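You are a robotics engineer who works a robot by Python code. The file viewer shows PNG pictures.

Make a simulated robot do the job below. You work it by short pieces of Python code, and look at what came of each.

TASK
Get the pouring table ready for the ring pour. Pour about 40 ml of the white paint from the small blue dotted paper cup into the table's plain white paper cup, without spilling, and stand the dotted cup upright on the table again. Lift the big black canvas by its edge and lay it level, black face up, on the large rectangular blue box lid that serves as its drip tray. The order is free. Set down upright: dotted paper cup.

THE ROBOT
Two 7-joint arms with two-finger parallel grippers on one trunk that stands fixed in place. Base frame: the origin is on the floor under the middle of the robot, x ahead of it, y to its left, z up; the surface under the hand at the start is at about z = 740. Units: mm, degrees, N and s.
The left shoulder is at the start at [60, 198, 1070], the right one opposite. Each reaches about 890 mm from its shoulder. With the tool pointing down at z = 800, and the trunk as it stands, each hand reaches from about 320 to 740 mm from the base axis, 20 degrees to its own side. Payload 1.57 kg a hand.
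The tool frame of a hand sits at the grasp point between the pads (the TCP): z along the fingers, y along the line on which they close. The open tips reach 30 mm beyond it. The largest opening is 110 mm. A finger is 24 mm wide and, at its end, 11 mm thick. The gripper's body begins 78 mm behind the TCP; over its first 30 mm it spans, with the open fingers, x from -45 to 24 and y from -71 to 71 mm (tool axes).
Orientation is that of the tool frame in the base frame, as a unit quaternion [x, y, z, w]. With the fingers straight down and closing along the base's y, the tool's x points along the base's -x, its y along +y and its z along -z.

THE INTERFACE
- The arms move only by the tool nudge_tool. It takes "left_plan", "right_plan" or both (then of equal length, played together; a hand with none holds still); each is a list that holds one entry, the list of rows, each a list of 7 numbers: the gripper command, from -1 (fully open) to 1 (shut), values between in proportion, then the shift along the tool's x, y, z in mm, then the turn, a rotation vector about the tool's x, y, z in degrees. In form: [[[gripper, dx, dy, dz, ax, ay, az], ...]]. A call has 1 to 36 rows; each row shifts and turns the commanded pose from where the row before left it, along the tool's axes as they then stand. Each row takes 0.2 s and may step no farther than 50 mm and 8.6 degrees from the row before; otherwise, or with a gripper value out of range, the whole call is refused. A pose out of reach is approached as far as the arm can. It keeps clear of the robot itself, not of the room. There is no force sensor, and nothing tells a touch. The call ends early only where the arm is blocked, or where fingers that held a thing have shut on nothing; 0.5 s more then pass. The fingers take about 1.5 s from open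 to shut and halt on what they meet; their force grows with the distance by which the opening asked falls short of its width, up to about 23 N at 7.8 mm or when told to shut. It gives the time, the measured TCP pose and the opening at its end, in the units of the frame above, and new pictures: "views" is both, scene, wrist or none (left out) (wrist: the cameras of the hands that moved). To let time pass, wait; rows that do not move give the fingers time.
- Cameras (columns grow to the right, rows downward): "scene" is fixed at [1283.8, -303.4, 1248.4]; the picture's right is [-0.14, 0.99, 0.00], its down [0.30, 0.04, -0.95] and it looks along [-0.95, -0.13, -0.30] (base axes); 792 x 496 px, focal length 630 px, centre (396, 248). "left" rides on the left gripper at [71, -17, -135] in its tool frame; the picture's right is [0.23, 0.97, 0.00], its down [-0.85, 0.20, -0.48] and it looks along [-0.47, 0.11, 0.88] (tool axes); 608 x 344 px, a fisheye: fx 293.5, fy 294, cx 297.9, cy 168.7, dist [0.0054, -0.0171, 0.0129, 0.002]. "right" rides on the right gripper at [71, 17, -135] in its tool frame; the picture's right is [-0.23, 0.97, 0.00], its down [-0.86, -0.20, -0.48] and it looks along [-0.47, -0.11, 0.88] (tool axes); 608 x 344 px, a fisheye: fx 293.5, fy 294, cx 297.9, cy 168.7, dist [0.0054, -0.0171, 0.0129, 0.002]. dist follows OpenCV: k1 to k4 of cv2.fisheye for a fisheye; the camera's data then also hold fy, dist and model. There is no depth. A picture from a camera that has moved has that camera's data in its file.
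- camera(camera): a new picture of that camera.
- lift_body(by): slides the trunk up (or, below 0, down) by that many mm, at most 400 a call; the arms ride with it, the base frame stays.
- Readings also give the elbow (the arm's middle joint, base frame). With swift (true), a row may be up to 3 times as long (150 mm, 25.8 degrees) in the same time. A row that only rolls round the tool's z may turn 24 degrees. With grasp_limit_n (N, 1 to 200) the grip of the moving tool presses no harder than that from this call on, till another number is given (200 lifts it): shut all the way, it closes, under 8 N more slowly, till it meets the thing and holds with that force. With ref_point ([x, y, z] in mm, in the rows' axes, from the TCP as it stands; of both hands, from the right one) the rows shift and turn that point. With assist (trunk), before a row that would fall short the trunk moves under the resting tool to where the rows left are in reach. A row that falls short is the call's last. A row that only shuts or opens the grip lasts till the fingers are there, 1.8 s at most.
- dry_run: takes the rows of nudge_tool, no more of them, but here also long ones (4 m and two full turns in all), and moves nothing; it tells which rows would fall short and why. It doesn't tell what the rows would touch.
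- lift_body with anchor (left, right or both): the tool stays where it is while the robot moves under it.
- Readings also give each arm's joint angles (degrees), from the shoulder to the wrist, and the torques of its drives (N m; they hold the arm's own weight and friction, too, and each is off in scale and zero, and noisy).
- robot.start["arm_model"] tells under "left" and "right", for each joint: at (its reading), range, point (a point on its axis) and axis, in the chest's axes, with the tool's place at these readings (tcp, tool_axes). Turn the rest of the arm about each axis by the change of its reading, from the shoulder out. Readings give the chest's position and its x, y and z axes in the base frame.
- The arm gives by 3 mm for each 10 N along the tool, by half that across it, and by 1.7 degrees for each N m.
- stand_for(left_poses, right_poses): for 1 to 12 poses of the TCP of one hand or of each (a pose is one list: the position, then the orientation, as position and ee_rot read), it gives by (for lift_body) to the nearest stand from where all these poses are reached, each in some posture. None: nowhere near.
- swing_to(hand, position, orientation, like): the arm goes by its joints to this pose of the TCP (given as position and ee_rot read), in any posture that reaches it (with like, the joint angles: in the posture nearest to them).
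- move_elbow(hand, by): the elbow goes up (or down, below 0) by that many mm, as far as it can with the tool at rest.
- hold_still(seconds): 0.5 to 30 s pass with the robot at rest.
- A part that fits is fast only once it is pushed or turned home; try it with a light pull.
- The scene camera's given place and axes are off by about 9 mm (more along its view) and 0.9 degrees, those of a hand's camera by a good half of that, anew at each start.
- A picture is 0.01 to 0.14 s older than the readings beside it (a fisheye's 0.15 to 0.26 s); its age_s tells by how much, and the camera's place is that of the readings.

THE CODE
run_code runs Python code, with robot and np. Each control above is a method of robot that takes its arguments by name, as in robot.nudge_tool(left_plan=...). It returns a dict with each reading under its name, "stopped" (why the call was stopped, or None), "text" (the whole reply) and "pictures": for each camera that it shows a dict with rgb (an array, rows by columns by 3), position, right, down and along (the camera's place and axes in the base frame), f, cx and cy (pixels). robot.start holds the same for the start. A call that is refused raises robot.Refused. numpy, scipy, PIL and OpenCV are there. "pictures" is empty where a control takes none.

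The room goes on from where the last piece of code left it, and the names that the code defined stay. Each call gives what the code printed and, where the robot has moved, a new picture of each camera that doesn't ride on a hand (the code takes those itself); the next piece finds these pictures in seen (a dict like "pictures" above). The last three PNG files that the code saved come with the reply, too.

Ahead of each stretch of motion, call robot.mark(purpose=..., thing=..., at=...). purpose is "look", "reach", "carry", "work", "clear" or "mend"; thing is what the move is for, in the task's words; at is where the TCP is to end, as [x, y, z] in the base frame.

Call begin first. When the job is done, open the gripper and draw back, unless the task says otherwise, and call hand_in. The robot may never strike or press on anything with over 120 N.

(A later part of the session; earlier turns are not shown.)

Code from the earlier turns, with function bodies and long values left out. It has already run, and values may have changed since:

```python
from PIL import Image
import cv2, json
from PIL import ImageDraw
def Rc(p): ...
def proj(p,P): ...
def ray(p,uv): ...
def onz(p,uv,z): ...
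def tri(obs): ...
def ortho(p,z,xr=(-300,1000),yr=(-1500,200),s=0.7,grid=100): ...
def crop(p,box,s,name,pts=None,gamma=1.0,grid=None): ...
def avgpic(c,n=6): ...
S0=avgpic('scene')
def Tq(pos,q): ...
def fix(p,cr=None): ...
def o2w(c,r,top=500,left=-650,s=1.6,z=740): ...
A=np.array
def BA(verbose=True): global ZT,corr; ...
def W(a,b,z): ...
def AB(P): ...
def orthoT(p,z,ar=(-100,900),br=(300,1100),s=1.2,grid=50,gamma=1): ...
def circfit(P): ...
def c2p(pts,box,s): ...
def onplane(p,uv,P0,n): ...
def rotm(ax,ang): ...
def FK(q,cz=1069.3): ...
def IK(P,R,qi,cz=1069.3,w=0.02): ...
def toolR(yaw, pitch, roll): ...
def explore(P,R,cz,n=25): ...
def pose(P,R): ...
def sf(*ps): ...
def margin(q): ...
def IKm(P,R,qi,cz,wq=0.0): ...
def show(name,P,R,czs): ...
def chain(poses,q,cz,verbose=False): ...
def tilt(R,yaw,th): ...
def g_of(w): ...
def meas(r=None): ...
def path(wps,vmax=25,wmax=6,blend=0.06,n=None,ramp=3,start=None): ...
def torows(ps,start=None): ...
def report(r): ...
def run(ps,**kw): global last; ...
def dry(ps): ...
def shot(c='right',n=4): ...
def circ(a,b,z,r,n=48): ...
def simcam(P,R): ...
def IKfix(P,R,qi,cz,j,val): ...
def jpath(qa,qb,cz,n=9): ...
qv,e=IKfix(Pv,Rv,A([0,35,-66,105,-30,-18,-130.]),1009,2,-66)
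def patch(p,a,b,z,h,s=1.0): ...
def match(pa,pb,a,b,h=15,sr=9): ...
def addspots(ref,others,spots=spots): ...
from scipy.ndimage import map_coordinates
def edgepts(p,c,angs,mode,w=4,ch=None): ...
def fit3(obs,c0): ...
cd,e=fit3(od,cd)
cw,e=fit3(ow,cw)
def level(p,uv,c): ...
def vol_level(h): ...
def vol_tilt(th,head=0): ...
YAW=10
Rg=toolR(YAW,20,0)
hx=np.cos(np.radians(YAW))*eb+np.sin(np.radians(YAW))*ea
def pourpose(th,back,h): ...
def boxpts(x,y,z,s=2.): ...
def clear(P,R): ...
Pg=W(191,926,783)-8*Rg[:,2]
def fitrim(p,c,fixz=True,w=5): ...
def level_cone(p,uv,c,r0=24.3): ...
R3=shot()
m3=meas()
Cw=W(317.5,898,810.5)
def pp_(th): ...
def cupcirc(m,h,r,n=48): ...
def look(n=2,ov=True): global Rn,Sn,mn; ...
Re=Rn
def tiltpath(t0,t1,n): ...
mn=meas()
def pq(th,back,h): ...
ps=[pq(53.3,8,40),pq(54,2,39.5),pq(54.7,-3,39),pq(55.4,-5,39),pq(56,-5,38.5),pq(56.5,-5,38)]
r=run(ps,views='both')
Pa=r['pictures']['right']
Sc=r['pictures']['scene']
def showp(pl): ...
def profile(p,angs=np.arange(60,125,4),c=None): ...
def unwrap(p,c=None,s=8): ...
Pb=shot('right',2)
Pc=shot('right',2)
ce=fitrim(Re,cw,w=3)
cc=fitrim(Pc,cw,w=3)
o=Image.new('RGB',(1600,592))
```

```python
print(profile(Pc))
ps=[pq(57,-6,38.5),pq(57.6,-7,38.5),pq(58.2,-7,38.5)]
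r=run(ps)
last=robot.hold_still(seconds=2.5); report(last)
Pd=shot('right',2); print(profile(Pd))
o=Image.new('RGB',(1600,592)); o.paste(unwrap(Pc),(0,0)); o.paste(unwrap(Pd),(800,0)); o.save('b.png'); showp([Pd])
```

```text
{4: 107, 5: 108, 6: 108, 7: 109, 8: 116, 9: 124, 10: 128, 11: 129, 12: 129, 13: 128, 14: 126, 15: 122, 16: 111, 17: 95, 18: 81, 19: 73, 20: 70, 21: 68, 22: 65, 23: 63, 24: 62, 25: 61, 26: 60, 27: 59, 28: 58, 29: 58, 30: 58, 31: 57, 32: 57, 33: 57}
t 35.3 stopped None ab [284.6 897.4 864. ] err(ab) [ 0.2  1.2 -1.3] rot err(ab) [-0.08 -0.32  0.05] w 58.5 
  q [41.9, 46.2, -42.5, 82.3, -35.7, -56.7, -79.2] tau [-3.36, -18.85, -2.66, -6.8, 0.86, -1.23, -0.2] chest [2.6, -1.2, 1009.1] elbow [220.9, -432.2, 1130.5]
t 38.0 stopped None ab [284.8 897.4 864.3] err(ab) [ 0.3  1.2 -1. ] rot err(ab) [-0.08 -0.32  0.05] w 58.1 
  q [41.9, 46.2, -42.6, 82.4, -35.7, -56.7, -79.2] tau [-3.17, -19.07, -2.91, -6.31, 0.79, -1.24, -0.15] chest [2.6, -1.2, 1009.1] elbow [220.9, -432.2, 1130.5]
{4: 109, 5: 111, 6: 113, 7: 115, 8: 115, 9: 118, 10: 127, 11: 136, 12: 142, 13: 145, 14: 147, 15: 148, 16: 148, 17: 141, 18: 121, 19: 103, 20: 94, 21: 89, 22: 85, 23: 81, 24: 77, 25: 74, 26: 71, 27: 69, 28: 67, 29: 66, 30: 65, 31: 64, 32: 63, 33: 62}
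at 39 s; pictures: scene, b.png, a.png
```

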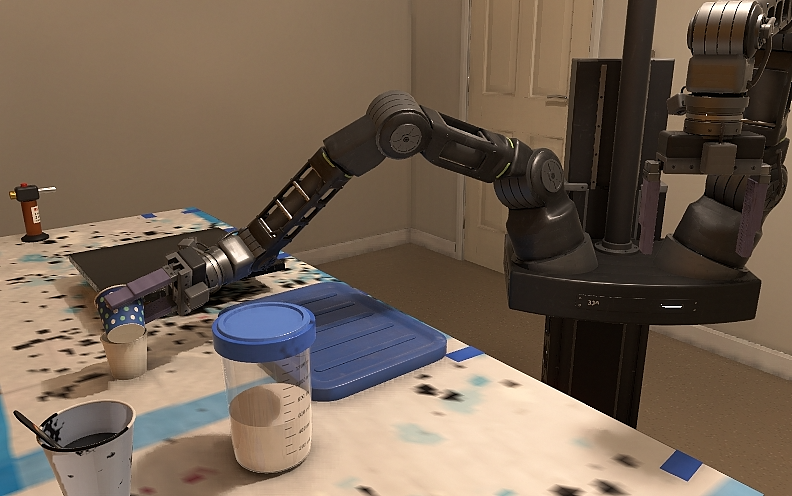

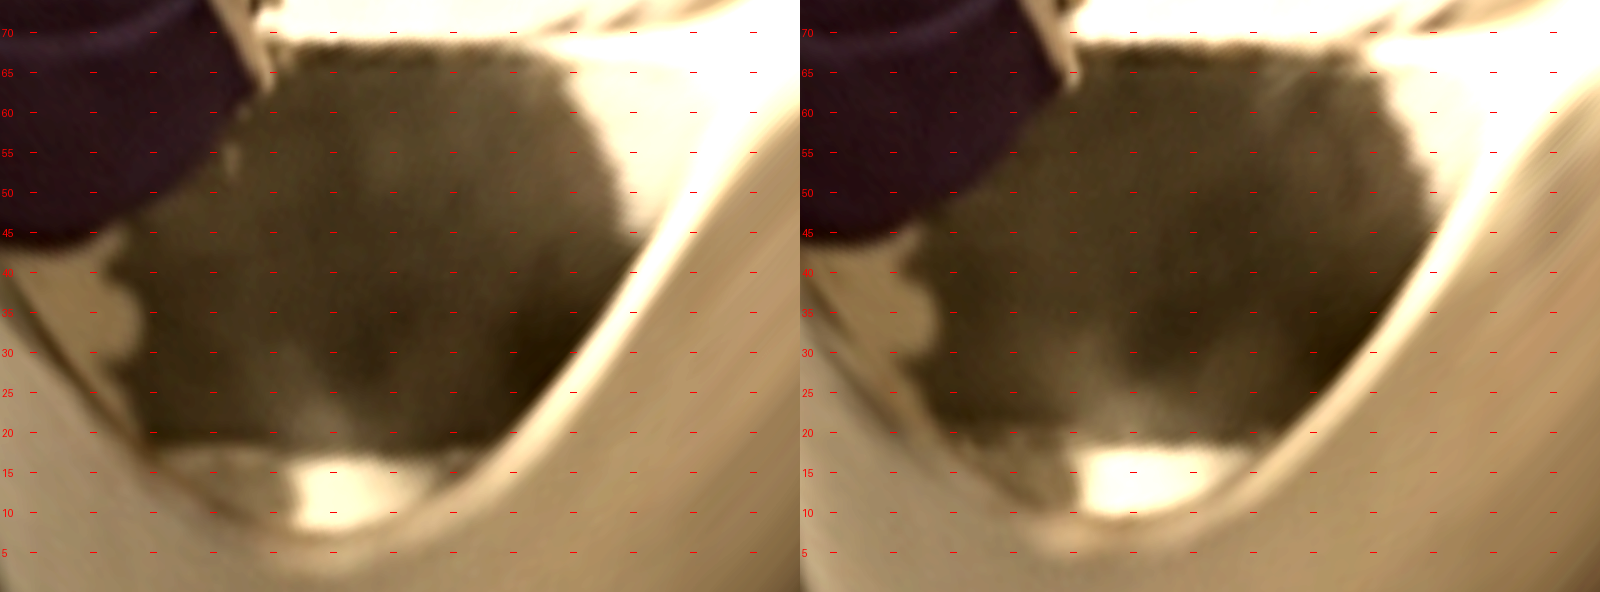

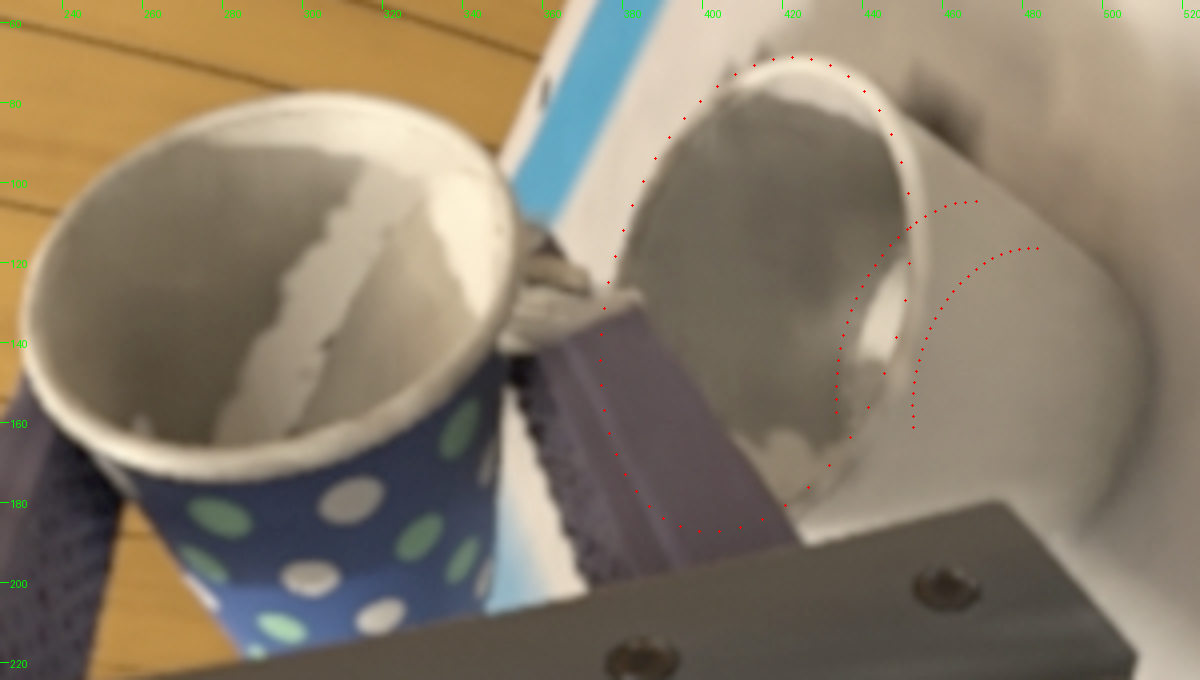

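```python
def pclear(th,back,c=6):
    h=36
    while clear(*pourpose(th,back,h))<c: h+=.5
    return pq(th,back,h)
ps=[pclear(t,b) for t,b in [(57,-7),(54,-7),(50,-7),(45,-7),(40,-7),(35,-6),(30,-6),(25,-5),(21.5,-5),(20,-5)]]
print([AB(p).round(0).tolist() for p,R,g in ps])
robot.mark(purpose='work',thing='blue dotted paper cup: end the pour over the white cup',at=ps[-1][0].round(0).tolist())
r=run(ps,views='wrist'); Pa=r['pictures']['right']; Pa['cam']='right'
last=robot.hold_still(seconds=2.0); report(last)
Pe=shot('right',3); Se=shot('scene',1); me=meas()
o=Image.new('RGB',(1200,1360))
for i,p in enumerate((Pa,Pe)): o.paste(crop(p,(205,60,505,230),4,None,grid=20,gamma=.8),(0,680*i))
o.save('a.png'); crop(Se,(70,250,200,400),7,'b.png',grid=10)
```

```text
[[284.0, 896.0, 865.0], [283.0, 896.0, 865.0], [283.0, 897.0, 865.0], [282.0, 897.0, 863.0], [281.0, 897.0, 863.0], [280.0, 897.0, 866.0], [280.0, 897.0, 869.0], [280.0, 897.0, 869.0], [281.0, 897.0, 869.0], [281.0, 897.0, 869.0]]
t 41.2 stopped None ab [280.7 896.3 868.6] err(ab) [-0.2 -0.6 -0.4] rot err(ab) [-0.1   0.1  -0.23] w 58.1 
  q [26.6, 46.2, -56.6, 87.5, -30.1, -42.4, -110.5] tau [-4.18, -17.19, -4.26, -6.06, 0.79, -1.04, -0.2] chest [2.8, -1.2, 1009.1] elbow [259.6, -390.0, 1151.0]
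t 43.5 stopped None ab [280.8 896.3 868.7] err(ab) [-0.1 -0.6 -0.3] rot err(ab) [-0.08  0.19 -0.36] w 58.1 
  q [26.6, 46.2, -56.5, 87.5, -30.1, -42.4, -110.4] tau [-3.67, -16.74, -4.2, -6.34, 0.66, -1.07, -0.18] chest [2.7, -1.1, 1009.1] elbow [259.6, -390.0, 1151.0]
at 43 s; pictures: scene, a.png, b.png
```

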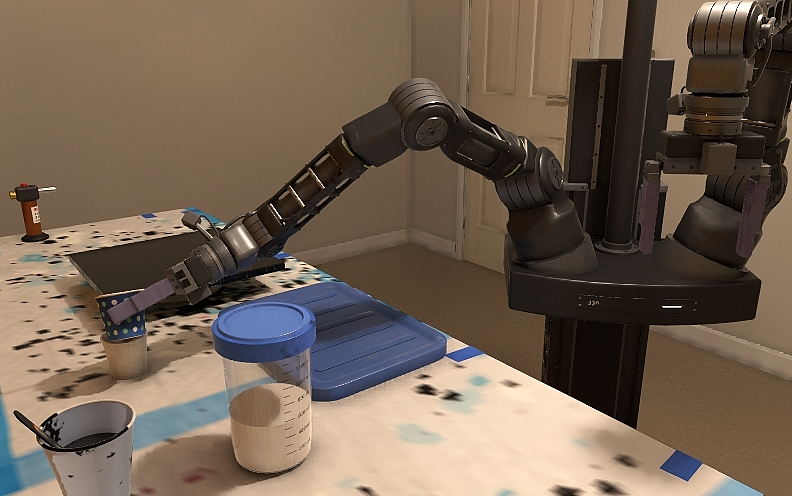

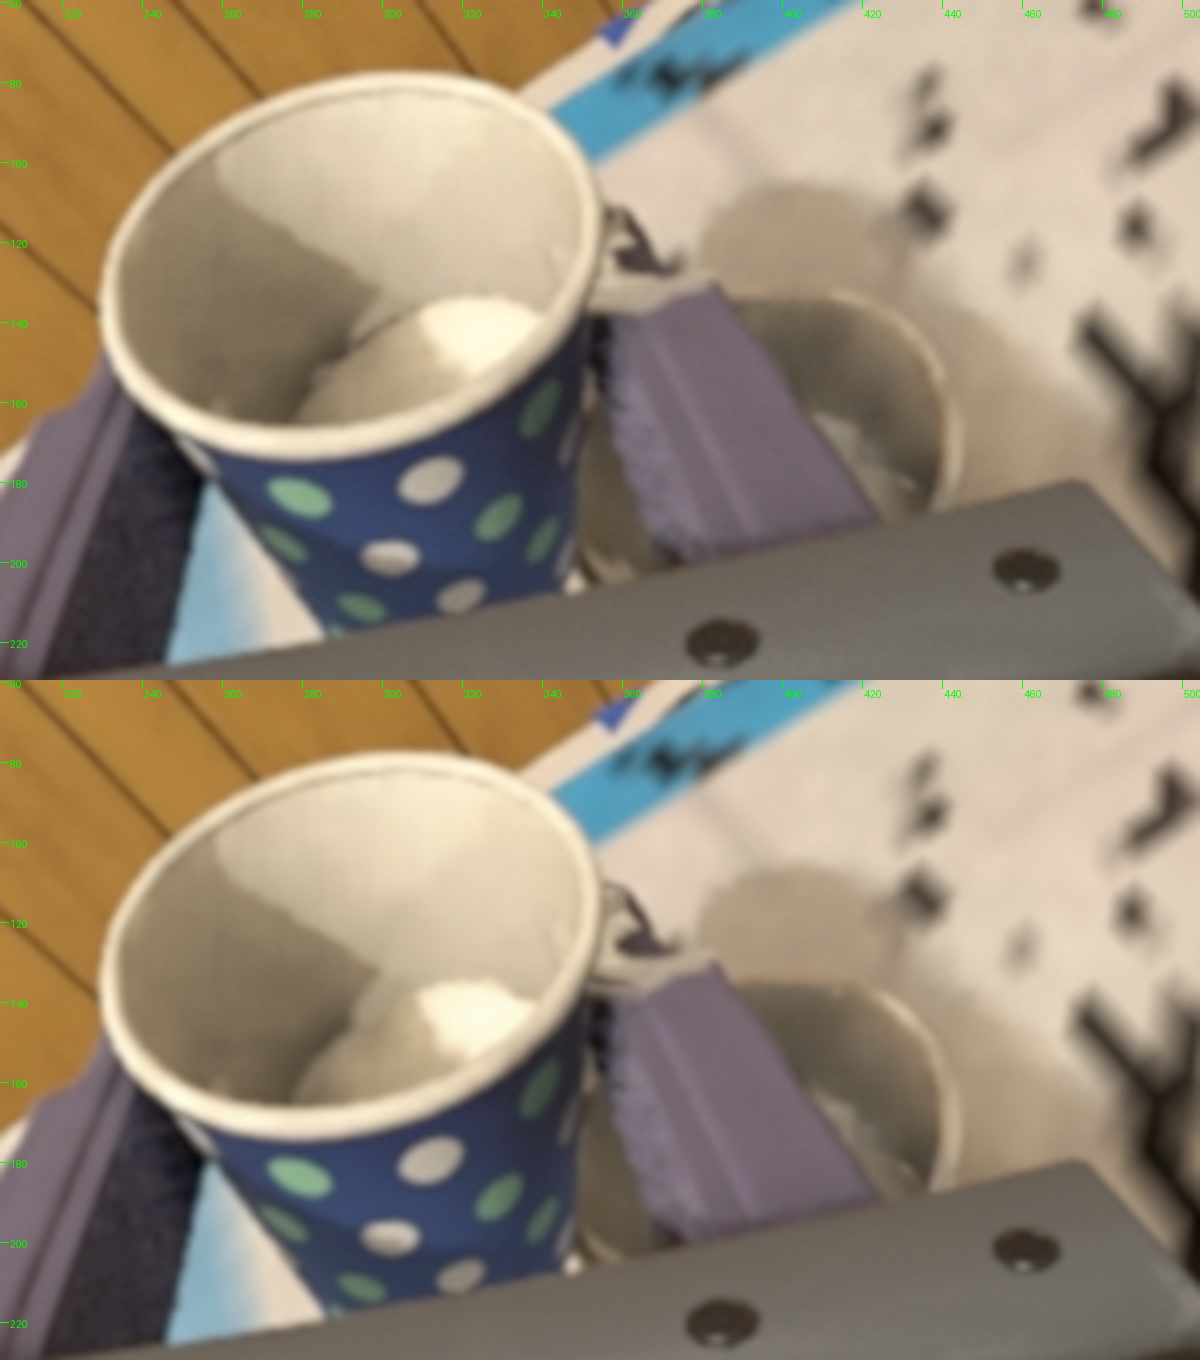

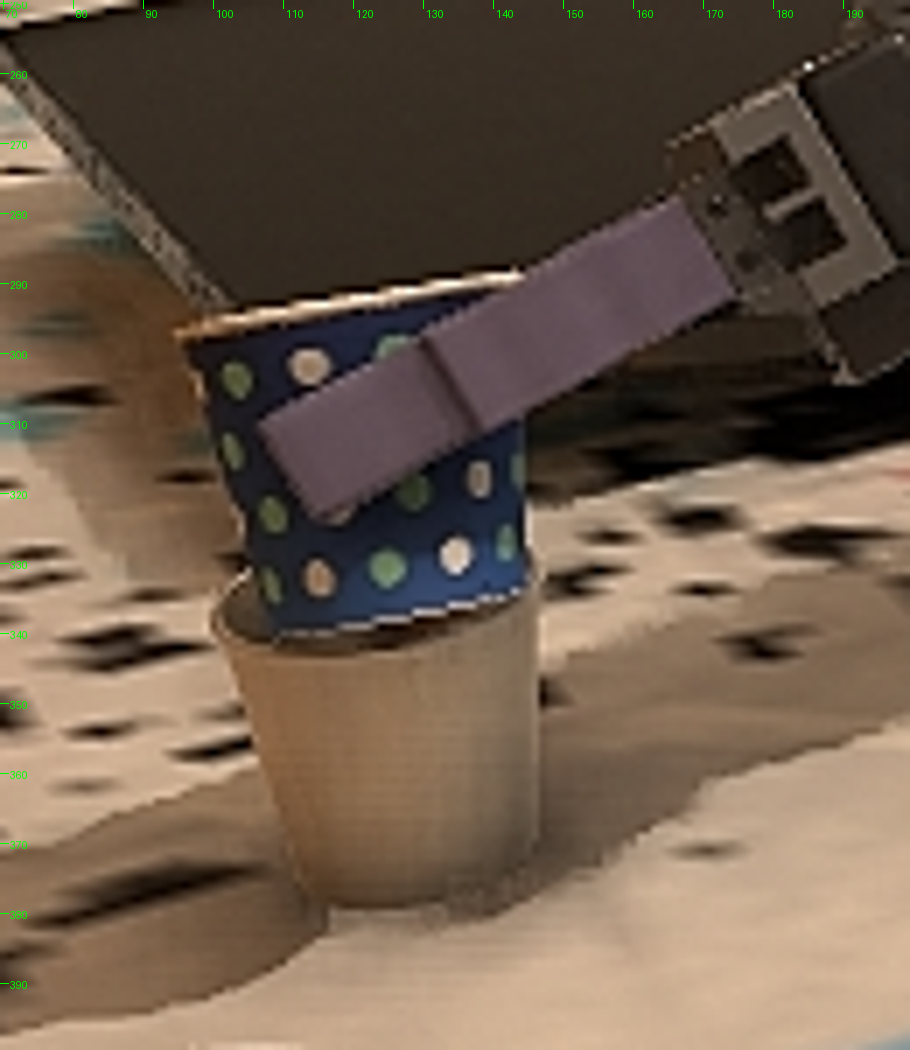

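```python
Pf=shot('right',4); me=meas()
def unwrap_dot(p,m,s=8):
    H,T=np.meshgrid(np.arange(74,0,-1/s),np.radians(np.arange(190,-10,-2/s)),indexing='ij'); r=23.8+H/7
    X=W(191.5+r*np.cos(T),925.5+r*np.sin(T),740.5+H); X=((X-m3[0])@m3[1])@m[1].T+m[0]
    uv=proj(fix(p),X).astype(np.float32)
    im=cv2.remap(p['rgb'],uv[...,0],uv[...,1],cv2.INTER_CUBIC)
    for h,col in ((22,(255,0,0)),(26,(0,255,0)),(30,(0,0,255)),(41,(255,0,255))):
        zc=cupcirc(m,h,0)[0,2]; msk=(np.abs(X[...,2]-zc)<.08)&((np.arange(X.shape[1])%12<3)[None]); im[msk]=col
    return Image.fromarray(im)
o=Image.new('RGB',(1600,1184)); o.paste(unwrap(Pf),(0,0)); o.paste(unwrap_dot(Pf,me),(800,0)); o.paste(unwrap_dot(R3,m3),(800,592)); o.save('b.png')
crop(Pf,(205,60,505,230),4,'a.png',grid=20,gamma=.8)
```

```text
at 43 s; pictures: b.png, a.png
```

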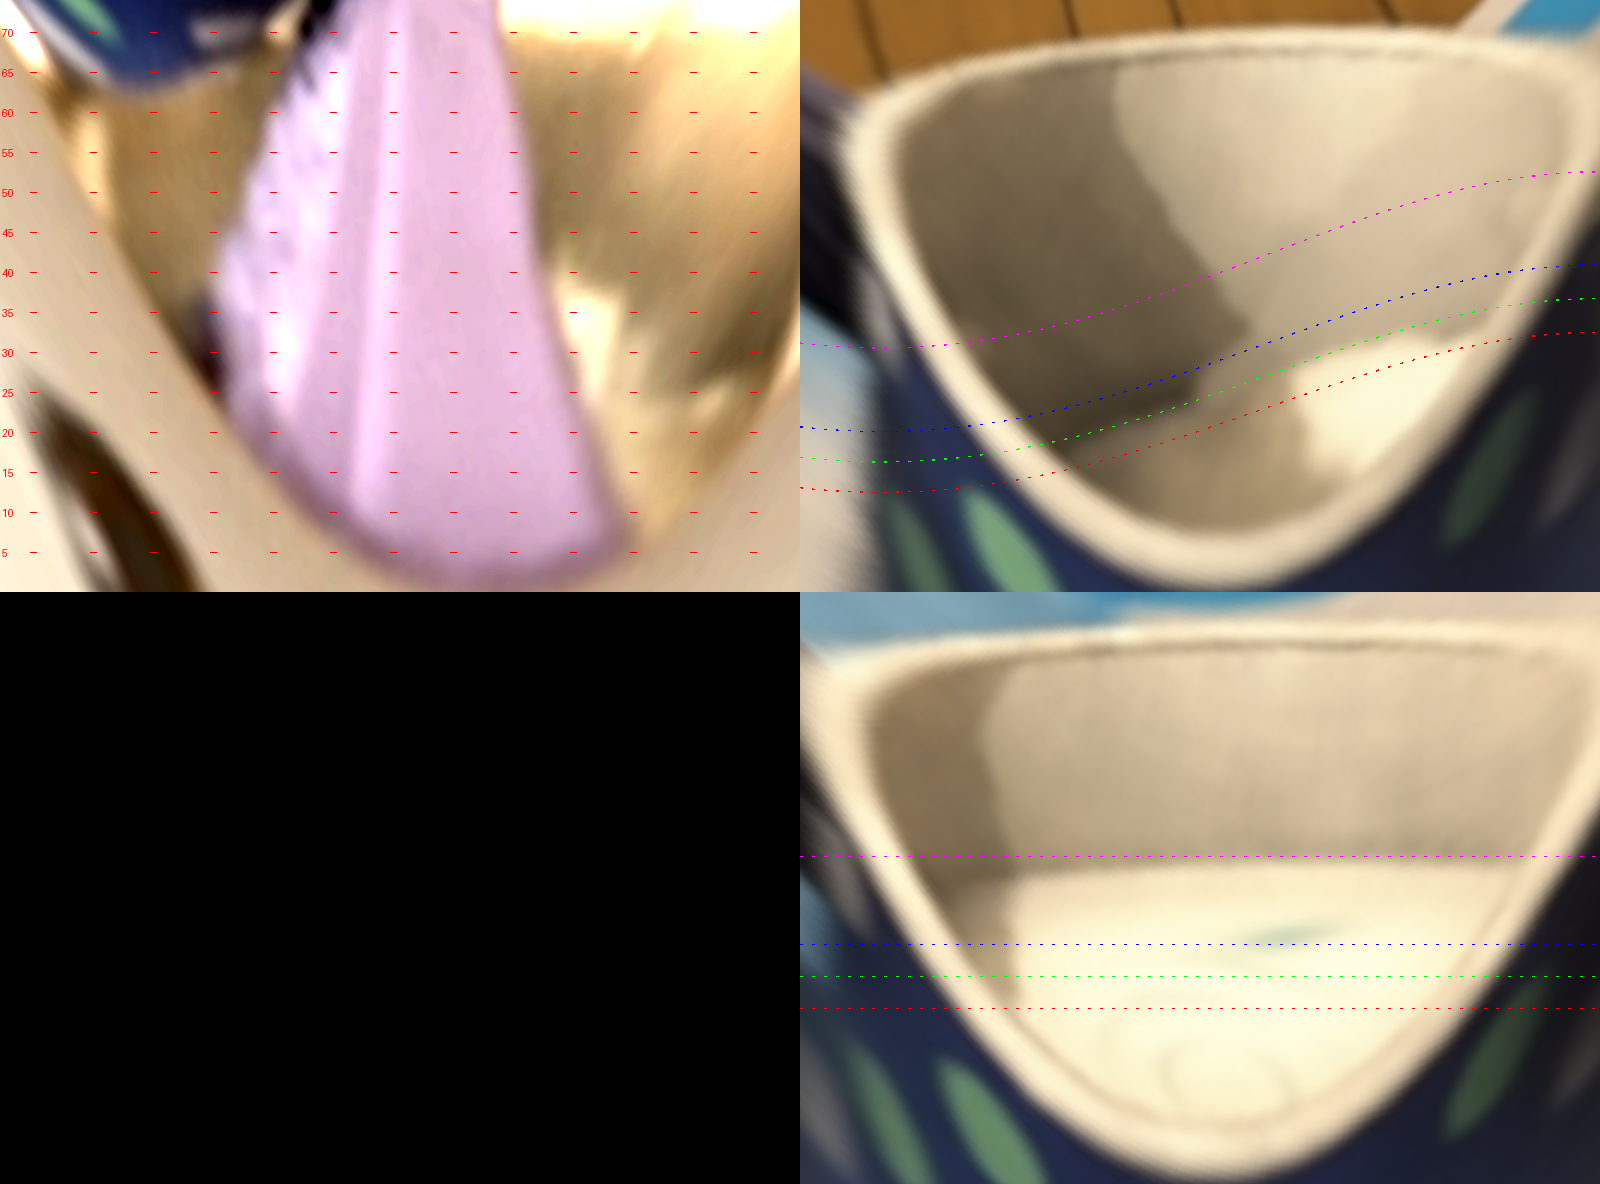

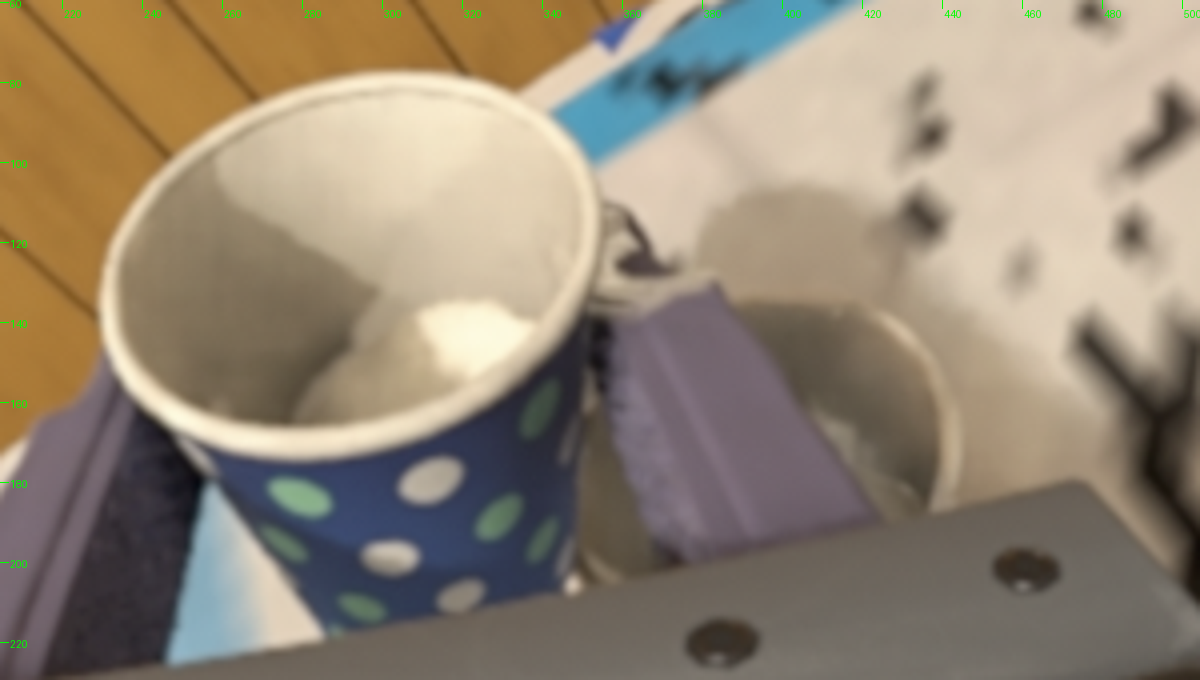

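```python
robot.mark(purpose='carry',thing='blue dotted paper cup',at=Pg.round(0).tolist())
ps=path([(W(245,906,872),tilt(Rg,YAW,8),1),(W(200,916,850),Rg,1),(Pg+A([0,0,25]),Rg,1),(Pg+A([0,0,0.5]),Rg,1)],vmax=13,wmax=4,blend=.06,ramp=4)
print(len(ps),[int(clear(p,R)) for p,R,g in ps])
assert min(clear(p,R) for p,R,g in ps)>4.5
r=run(ps)
R4=shot(); m4=meas(); S4=shot('scene',2)
crop(R4,(150,30,608,260),3,'a.png',grid=20); crop(S4,(70,300,220,440),6,'b.png',grid=10,pts=proj(fix(S4),np.concatenate([circ(*cd),circ(cd[0],cd[1],ZT,25.5),circ(*cw)])))
```

```text
16 [6, 7, 8, 13, 20, 28, 33, 37, 42, 41, 42, 44, 44, 44, 44, 44]
t 46.8 stopped None ab [190.1 918.7 786.2] err(ab) [ 0.4  0.1 -0. ] rot err(ab) [ 0.07 -0.01 -0.01] w 58.1 
  q [13.7, 67.8, -65.6, 82.9, -0.9, -33.3, -132.9] tau [-4.8, -16.03, -5.84, -3.66, 0.42, -0.82, -0.18] chest [3.0, -0.8, 1008.8] elbow [334.4, -327.4, 1070.9]
at 47 s; pictures: scene, a.png, b.png
```

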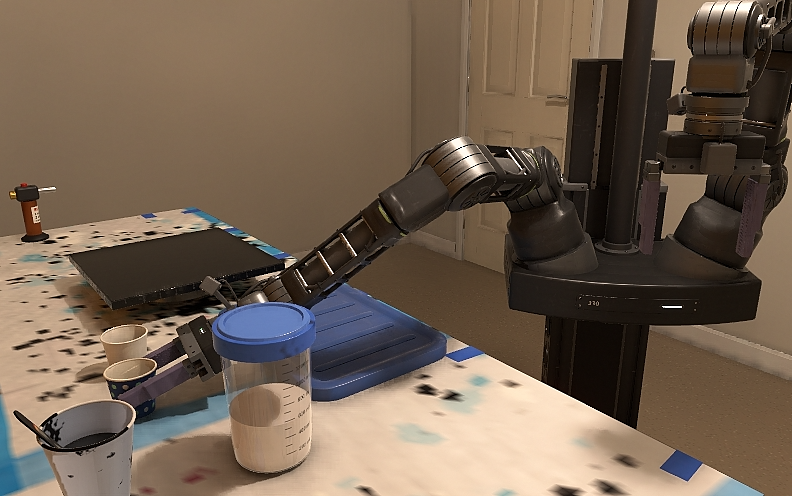

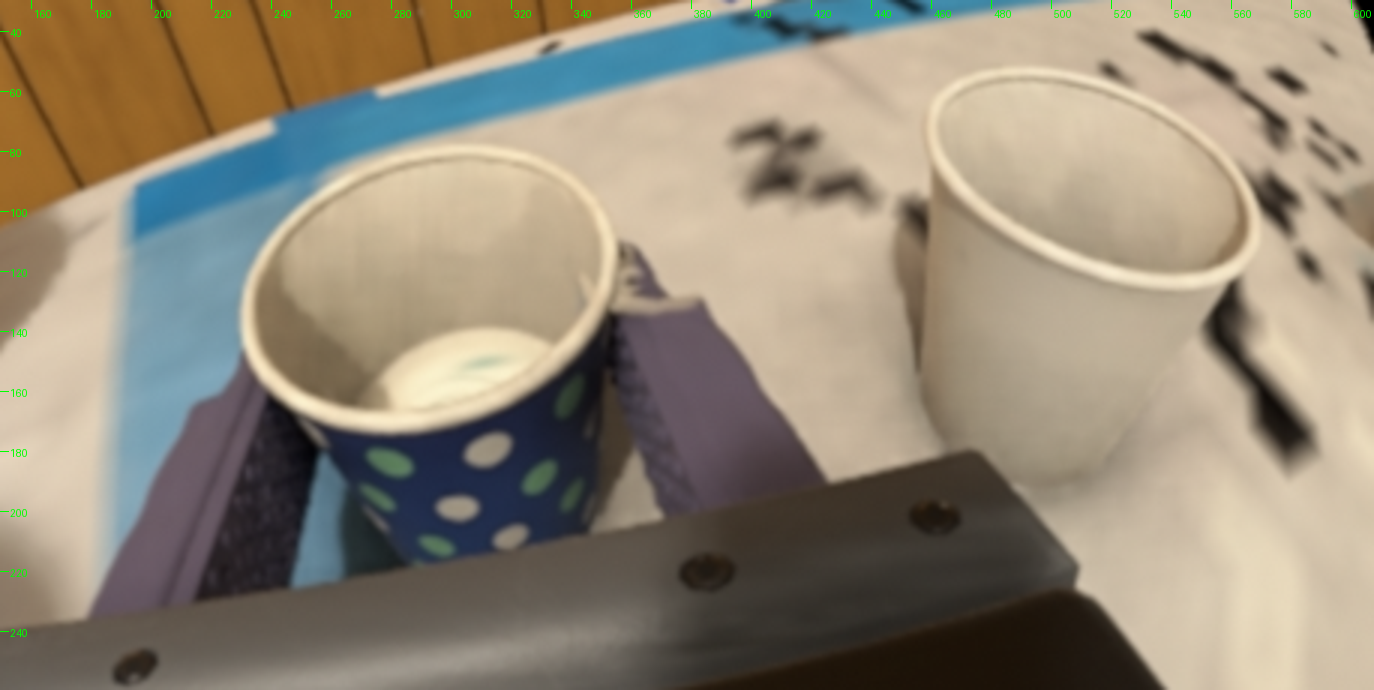

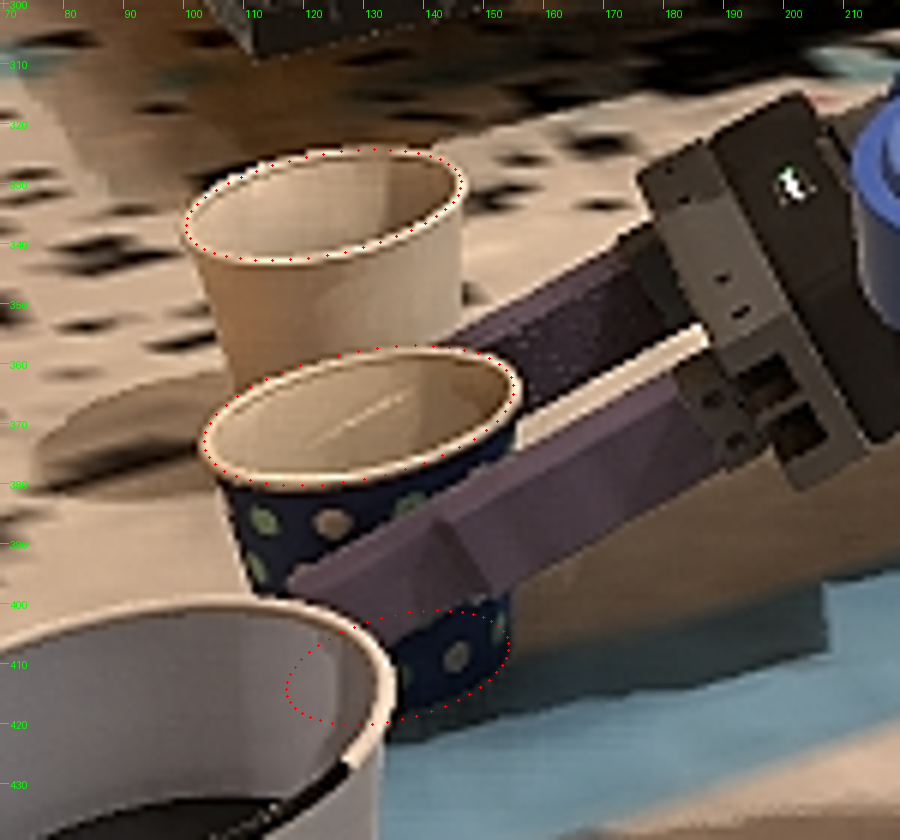

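```python
Sf=fix(S0)
Ct=AB(onz(Sf,A([[111.7,301],[284,261.5],[217.5,227.3],[68,254]]),810.7)); print(Ct.round(1))
print('bottom near-left',AB(onz(Sf,A([284.2,268.3]),794.7)).round(1))
print('table edge',AB(onz(Sf,A([[484.5,352.5],[702.3,461.7],[287,255]]),ZT)).round(1))
def handpts(w):
    hw=w/2
    return np.concatenate([boxpts((-12,12),(s*hw,s*(hw+11))[::s],(-5,30),6) for s in (1,-1)]+[boxpts((-12,12),(s*hw,s*(hw+16))[::s],(-78,-5),8) for s in (1,-1)]+[boxpts((-24,24),(-56,56),(-124,-78),12),boxpts((-45,-24),(-20,20),(-118,-78),12),boxpts((55,100),(0,40),(-165,-125),12),boxpts((-38,38),(-38,38),(-280,-124),20)])
OBS={'table':((-470,1300),(389,1130),(700,740.5)),'canvas':((470,826),(522,878),(794,811)),'lid':((28,429),(426,715),(740,763)),'cups':((150,356),(860,965),(740,812)),'jar':((-85,48),(745,880),(740,945))}
def obsdist(X):
    X=AB(X); out={}
    for k,b in OBS.items():
        b=A(b); out[k]=int(np.linalg.norm(np.maximum(np.maximum(b[:,0]-X,X-b[:,1]),0),axis=1).min())
    return out
def jcheck(qa,qb,cz,w,n=13):
    pa,pb=FK(qa,cz)[0],FK(qb,cz)[0]; u=(pb-pa)/np.linalg.norm(pb-pa); H=handpts(w)
    for t in np.linspace(0,1,n):
        p,r,pts=FK(qa+(qb-qa)*t,cz); d=p-pa; print('   tcp',AB(p).round(0),'dev',np.linalg.norm(d-u*(d@u)).round(0),'z',AB(r[:,2]).round(1),'el',AB(pts[3]).round(0),obsdist(H@r.T+p))
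Pr_,Rr_=W(215,790,930),toolR(6,36,0)
qa,e=IKfix(Pr_,Rr_,qv,1009,2,-62); print(qa.round(0),e)
Pp,Rp=W(676,455,820),toolR(-5,6,90)
for seed in ([-35,-75,-122,60,-136,-72,-29.],[-35,-75,-122,60,44,72,150.]):
    qb,e=IKm(Pp,Rp,A(seed),1009); print(qb.round(0),e); jcheck(qa,qb,1009,50)
qb,e=IKm(Pp,toolR(-5,6,-90),A([-35,-75,-122,60,44,72,-30.]),1009); print(qb.round(0),e); jcheck(qa,qb,1009,50)
```

```text
[[473.1 875.8 810.7]
 [473.  522.7 810.7]
 [820.6 525.6 810.7]
 [823.6 876.3 810.7]]
bottom near-left [474.4 522.5 794.7]
table edge [[ 5.000e-01  3.898e+02  7.405e+02]
 [-3.879e+02  3.896e+02  7.405e+02]
 [ 6.984e+02  3.964e+02  7.405e+02]]
[  -1.   13.  -62.  110.  -42.  -10. -142.] 2.9700189647482314e-10
[ -30.  -77. -123.   45. -136.  -75.  -30.] 0.05134791851763798
   tcp [215. 790. 930.] dev 0.0 z [ 0.1  0.8 -0.6] el [ 129.  335. 1278.] {'table': 162, 'canvas': 235, 'lid': 165, 'cups': 103, 'jar': 107}
   tcp [ 257.  816. 1030.] dev 111.0 z [ 0.1  0.9 -0.4] el [ 160.  309. 1286.] {'table': 261, 'canvas': 261, 'lid': 254, 'cups': 192, 'jar': 176}
   tcp [ 309.  817. 1119.] dev 212.0 z [ 0.1  1.  -0.2] el [ 193.  283. 1287.] {'table': 346, 'canvas': 309, 'lid': 324, 'cups': 281, 'jar': 267}
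   tcp [ 369.  799. 1190.] dev 295.0 z [ 0.  1. -0.] el [ 225.  257. 1282.] {'table': 403, 'canvas': 344, 'lid': 380, 'cups': 357, 'jar': 354}
   tcp [ 432.  765. 1238.] dev 355.0 z [0.1 1.  0.1] el [ 258.  234. 1270.] {'table': 418, 'canvas': 351, 'lid': 396, 'cups': 411, 'jar': 429}
   tcp [ 496.  724. 1260.] dev 391.0 z [0.1 1.  0.2] el [ 289.  212. 1252.] {'table': 413, 'canvas': 348, 'lid': 395, 'cups': 453, 'jar': 495}
   tcp [ 557.  679. 1256.] dev 401.0 z [0.1 1.  0.3] el [ 319.  193. 1227.] {'table': 392, 'canvas': 337, 'lid': 388, 'cups': 486, 'jar': 549}
   tcp [ 611.  634. 1227.] dev 384.0 z [0.1 1.  0.3] el [ 345.  177. 1197.] {'table': 358, 'canvas': 315, 'lid': 376, 'cups': 508, 'jar': 593}
   tcp [ 655.  593. 1175.] dev 344.0 z [0.1 1.  0.3] el [ 367.  164. 1163.] {'table': 315, 'canvas': 277, 'lid': 363, 'cups': 514, 'jar': 628}
   tcp [ 686.  555. 1103.] dev 282.0 z [0.1 1.  0.2] el [ 385.  154. 1124.] {'table': 269, 'canvas': 219, 'lid': 344, 'cups': 506, 'jar': 654}
   tcp [ 701.  521. 1017.] dev 202.0 z [0.  1.  0.1] el [ 397.  147. 1083.] {'table': 201, 'canvas': 153, 'lid': 311, 'cups': 493, 'jar': 667}
   tcp [698. 488. 921.] dev 106.0 z [-0.  1.  0.] el [ 404.  142. 1040.] {'table': 119, 'canvas': 72, 'lid': 263, 'cups': 485, 'jar': 670}
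   tcp [676. 455. 820.] dev 0.0 z [-0.1  1.  -0.1] el [405. 140. 996.] {'table': 35, 'canvas': 38, 'lid': 220, 'cups': 483, 'jar': 665}
[ -30.  -77. -123.   45.   44.   74.  150.] 0.052844333991490564
   tcp [215. 790. 930.] dev 0.0 z [ 0.1  0.8 -0.6] el [ 129.  335. 1278.] {'table': 162, 'canvas': 235, 'lid': 165, 'cups': 103, 'jar': 107}
   tcp [291. 793. 996.] dev 90.0 z [ 0.2  0.8 -0.5] el [ 160.  309. 1286.] {'table': 214, 'canvas': 210, 'lid': 208, 'cups': 156, 'jar': 197}
   tcp [ 366.  777. 1044.] dev 158.0 z [ 0.3  0.8 -0.5] el [ 193.  282. 1287.] {'table': 255, 'canvas': 207, 'lid': 242, 'cups': 200, 'jar': 281}
   tcp [ 436.  748. 1072.] dev 202.0 z [ 0.3  0.8 -0.5] el [ 226.  257. 1282.] {'table': 283, 'canvas': 215, 'lid': 264, 'cups': 246, 'jar': 348}
   tcp [ 498.  712. 1081.] dev 226.0 z [ 0.3  0.8 -0.5] el [ 258.  234. 1270.] {'table': 299, 'canvas': 228, 'lid': 281, 'cups': 290, 'jar': 411}
   tcp [ 551.  673. 1074.] dev 230.0 z [ 0.3  0.8 -0.6] el [ 290.  212. 1252.] {'table': 302, 'canvas': 232, 'lid': 302, 'cups': 329, 'jar': 463}
   tcp [ 593.  636. 1054.] dev 220.0 z [ 0.2  0.8 -0.6] el [ 319.  193. 1227.] {'table': 267, 'canvas': 197, 'lid': 303, 'cups': 369, 'jar': 485}
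   tcp [ 626.  600. 1025.] dev 198.0 z [ 0.1  0.8 -0.6] el [ 345.  177. 1197.] {'table': 237, 'canvas': 167, 'lid': 284, 'cups': 398, 'jar': 538}
   tcp [650. 568. 990.] dev 169.0 z [ 0.1  0.9 -0.5] el [ 367.  164. 1162.] {'table': 204, 'canvas': 133, 'lid': 271, 'cups': 406, 'jar': 592}
   tcp [667. 537. 951.] dev 133.0 z [-0.   0.9 -0.4] el [ 385.  154. 1124.] {'table': 180, 'canvas': 109, 'lid': 258, 'cups': 421, 'jar': 607}
   tcp [677. 509. 909.] dev 93.0 z [-0.1  0.9 -0.3] el [ 397.  147. 1083.] {'table': 134, 'canvas': 63, 'lid': 250, 'cups': 438, 'jar': 625}
   tcp [680. 482. 865.] dev 48.0 z [-0.1  1.  -0.2] el [ 404.  142. 1039.] {'table': 81, 'canvas': 21, 'lid': 238, 'cups': 458, 'jar': 642}
   tcp [676. 455. 820.] dev 0.0 z [-0.1  1.  -0.1] el [405. 139. 995.] {'table': 35, 'canvas': 38, 'lid': 220, 'cups': 483, 'jar': 665}
[ -30.  -77. -122.   45.   43.   74.  -30.] 0.0504188798518658
   tcp [215. 790. 930.] dev 0.0 z [ 0.1  0.8 -0.6] el [ 129.  335. 1278.] {'table': 162, 'canvas': 235, 'lid': 165, 'cups': 103, 'jar': 107}
   tcp [291. 793. 996.] dev 90.0 z [ 0.2  0.8 -0.5] el [ 160.  309. 1286.] {'table': 220, 'canvas': 210, 'lid': 215, 'cups': 161, 'jar': 189}
   tcp [ 365.  777. 1045.] dev 158.0 z [ 0.3  0.8 -0.5] el [ 193.  282. 1287.] {'table': 261, 'canvas': 207, 'lid': 247, 'cups': 208, 'jar': 278}
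   tcp [ 435.  748. 1073.] dev 203.0 z [ 0.3  0.8 -0.5] el [ 226.  257. 1282.] {'table': 285, 'canvas': 216, 'lid': 265, 'cups': 254, 'jar': 358}
   tcp [ 498.  712. 1082.] dev 227.0 z [ 0.3  0.8 -0.5] el [ 258.  233. 1270.] {'table': 294, 'canvas': 224, 'lid': 279, 'cups': 295, 'jar': 421}
   tcp [ 550.  674. 1075.] dev 231.0 z [ 0.3  0.8 -0.6] el [ 290.  212. 1251.] {'table': 286, 'canvas': 216, 'lid': 289, 'cups': 329, 'jar': 473}
   tcp [ 593.  636. 1056.] dev 221.0 z [ 0.2  0.8 -0.6] el [ 319.  193. 1227.] {'table': 271, 'canvas': 200, 'lid': 288, 'cups': 358, 'jar': 516}
   tcp [ 626.  601. 1027.] dev 200.0 z [ 0.1  0.8 -0.6] el [ 345.  177. 1197.] {'table': 252, 'canvas': 181, 'lid': 284, 'cups': 384, 'jar': 559}
   tcp [650. 568. 992.] dev 170.0 z [ 0.1  0.9 -0.5] el [ 367.  163. 1162.] {'table': 220, 'canvas': 149, 'lid': 263, 'cups': 403, 'jar': 586}
   tcp [667. 538. 952.] dev 134.0 z [-0.   0.9 -0.4] el [ 385.  153. 1123.] {'table': 171, 'canvas': 101, 'lid': 242, 'cups': 422, 'jar': 608}
   tcp [677. 509. 910.] dev 93.0 z [-0.1  0.9 -0.3] el [ 397.  146. 1082.] {'table': 125, 'canvas': 54, 'lid': 227, 'cups': 442, 'jar': 629}
   tcp [680. 482. 865.] dev 48.0 z [-0.1  1.  -0.2] el [ 404.  141. 1039.] {'table': 81, 'canvas': 22, 'lid': 210, 'cups': 462, 'jar': 648}
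   tcp [676. 455. 820.] dev 0.0 z [-0.1  1.  -0.1] el [404. 139. 994.] {'table': 35, 'canvas': 38, 'lid': 201, 'cups': 483, 'jar': 665}
at 47 s; pictures: none, as the robot has not moved
```

```python
def maxdev(qa,qb,cz=1009):
    pa,pb=FK(qa,cz)[0],FK(qb,cz)[0]; u=(pb-pa)/np.linalg.norm(pb-pa)
    return max(np.linalg.norm((d:=FK(qa+(qb-qa)*t,cz)[0]-pa)-u*(d@u)) for t in np.linspace(0,1,21))
for Pa_,Ra_ in [(W(230,790,930),toolR(6,42,0)),(W(250,780,940),toolR(10,45,0)),(W(240,760,950),toolR(8,38,0))]:
  for q3 in (-50,-70):
    qa,e=IKfix(Pa_,Ra_,qv,1009,2,q3); print('start',AB(Pa_).round(0),qa.round(0),round(e,2))
    for Pb_,Rb_ in [(W(660,455,850),toolR(2,10,90)),(W(645,450,870),toolR(5,14,90)),(W(620,450,890),toolR(8,20,90))]:
        qb,e=IKm(Pb_,Rb_,A([-35,-65,-122,70,44,62,150.]),1009); print('    ',qb.round(0),round(e,2),round(maxdev(qa,qb)))
```

```text
start [230. 790. 930.] [  11.   11.  -50.  105.   56.    6. -243.] 0.0
     [ -18.  -65. -121.   71.   51.   59.  143.] 0.01 250
     [ -11.  -59. -118.   82.   54.   53.  142.] 0.0 204
     [  -4.  -49. -114.   94.   58.   46.  143.] 0.0 154
start [230. 790. 930.] [  -4.   17.  -70.  105. -102.  -12.  -79.] 0.0
     [ -18.  -65. -121.   71.   51.   59.  143.] 0.01 203
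     [ -11.  -59. -118.   82.   54.   53.  142.] 0.0 172
     [  -4.  -49. -114.   94.   58.   46.  143.] 0.0 140
start [250. 780. 940.] [  11.    8.  -50.  103.    7.    9. -193.] 0.0
     [ -18.  -65. -121.   71.   51.   59.  143.] 0.01 198
     [ -11.  -59. -118.   82.   54.   53.  142.] 0.0 158
     [  -4.  -49. -114.   94.   58.   46.  143.] 0.0 114
start [250. 780. 940.] [  -5.   14.  -70.  103. -140.  -12.  -42.] 0.0
     [ -18.  -65. -121.   71.   51.   59.  143.] 0.01 223
     [ -11.  -59. -118.   82.   54.   53.  142.] 0.0 189
     [  -4.  -49. -114.   94.   58.   46.  143.] 0.0 155
start [240. 760. 950.] [   8.    1.  -50.  113.   28.   -3. -220.] 0.0
     [ -18.  -65. -121.   71.   51.   59.  143.] 0.01 183
     [ -11.  -59. -118.   82.   54.   53.  142.] 0.0 144
     [  -4.  -49. -114.   94.   58.   46.  143.] 0.0 101
start [240. 760. 950.] [ -12.    1.  -70.  113.   17.   -2. -208.] 0.0
     [ -18.  -65. -121.   71.   51.   59.  143.] 0.01 124
     [ -11.  -59. -118.   82.   54.   53.  142.] 0.0 93
     [  -4.  -49. -114.   94.   58.   46.  143.] 0.0 62
at 47 s; pictures: none, as the robot has not moved
```

```python
Pr_,Rr_=W(235,785,925),toolR(8,38,0)
P1=Pg-A([0,0,0.7])
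rel=[(P1,Rg,1.0),(P1,Rg,g_of(92))]
ret=path([(P1-55*hx+A([0,0,35]),toolR(YAW,22,0),g_of(92)),(W(200,825,872),toolR(9,29,0),g_of(92)),(Pr_,Rr_,g_of(52))],vmax=26,blend=.08,start=(P1,Rg,g_of(92)))
r=dry(rel+ret)
if 'every row' in r['text']:
    robot.mark(purpose='clear',thing='blue dotted paper cup',at=Pr_.round(0).tolist())
    r=run(rel+ret)
    R5=shot(); m5=meas(); S5=shot('scene',3)
    crop(R5,(170,40,470,200),5,'a.png',grid=20); crop(S5,(70,310,190,430),7,'b.png',grid=10)
    c5=fitrim(R5,cw,w=3); d5=fitrim(R5,cd,w=3); print(c5.round(1),d5.round(1))
    o=Image.new('RGB',(1600,592)); o.paste(unwrap(R5,d5),(0,0)); o.paste(unwrap(R5,c5),(800,0)); o.save('c.png')
```

```text
14 rows: every row is in reach
t 51.4 stopped None ab [236.7 784.5 924.6] err(ab) [ 1.7 -0.5 -0.4] rot err(ab) [-0.32  0.12 -0.04] w 68.2 
  q [-2.5, 13.6, -66.1, 109.4, -58.8, -9.0, -123.9] tau [-2.13, -7.11, -0.23, -7.1, 0.04, -0.69, -0.11] chest [2.5, -0.8, 1008.8] elbow [147.8, -327.5, 1273.9]
[318.6 897.2 810.1  34.4] [191.6 923.9 810.3  34.2]
at 52 s; pictures: scene, a.png, b.png, c.png
```

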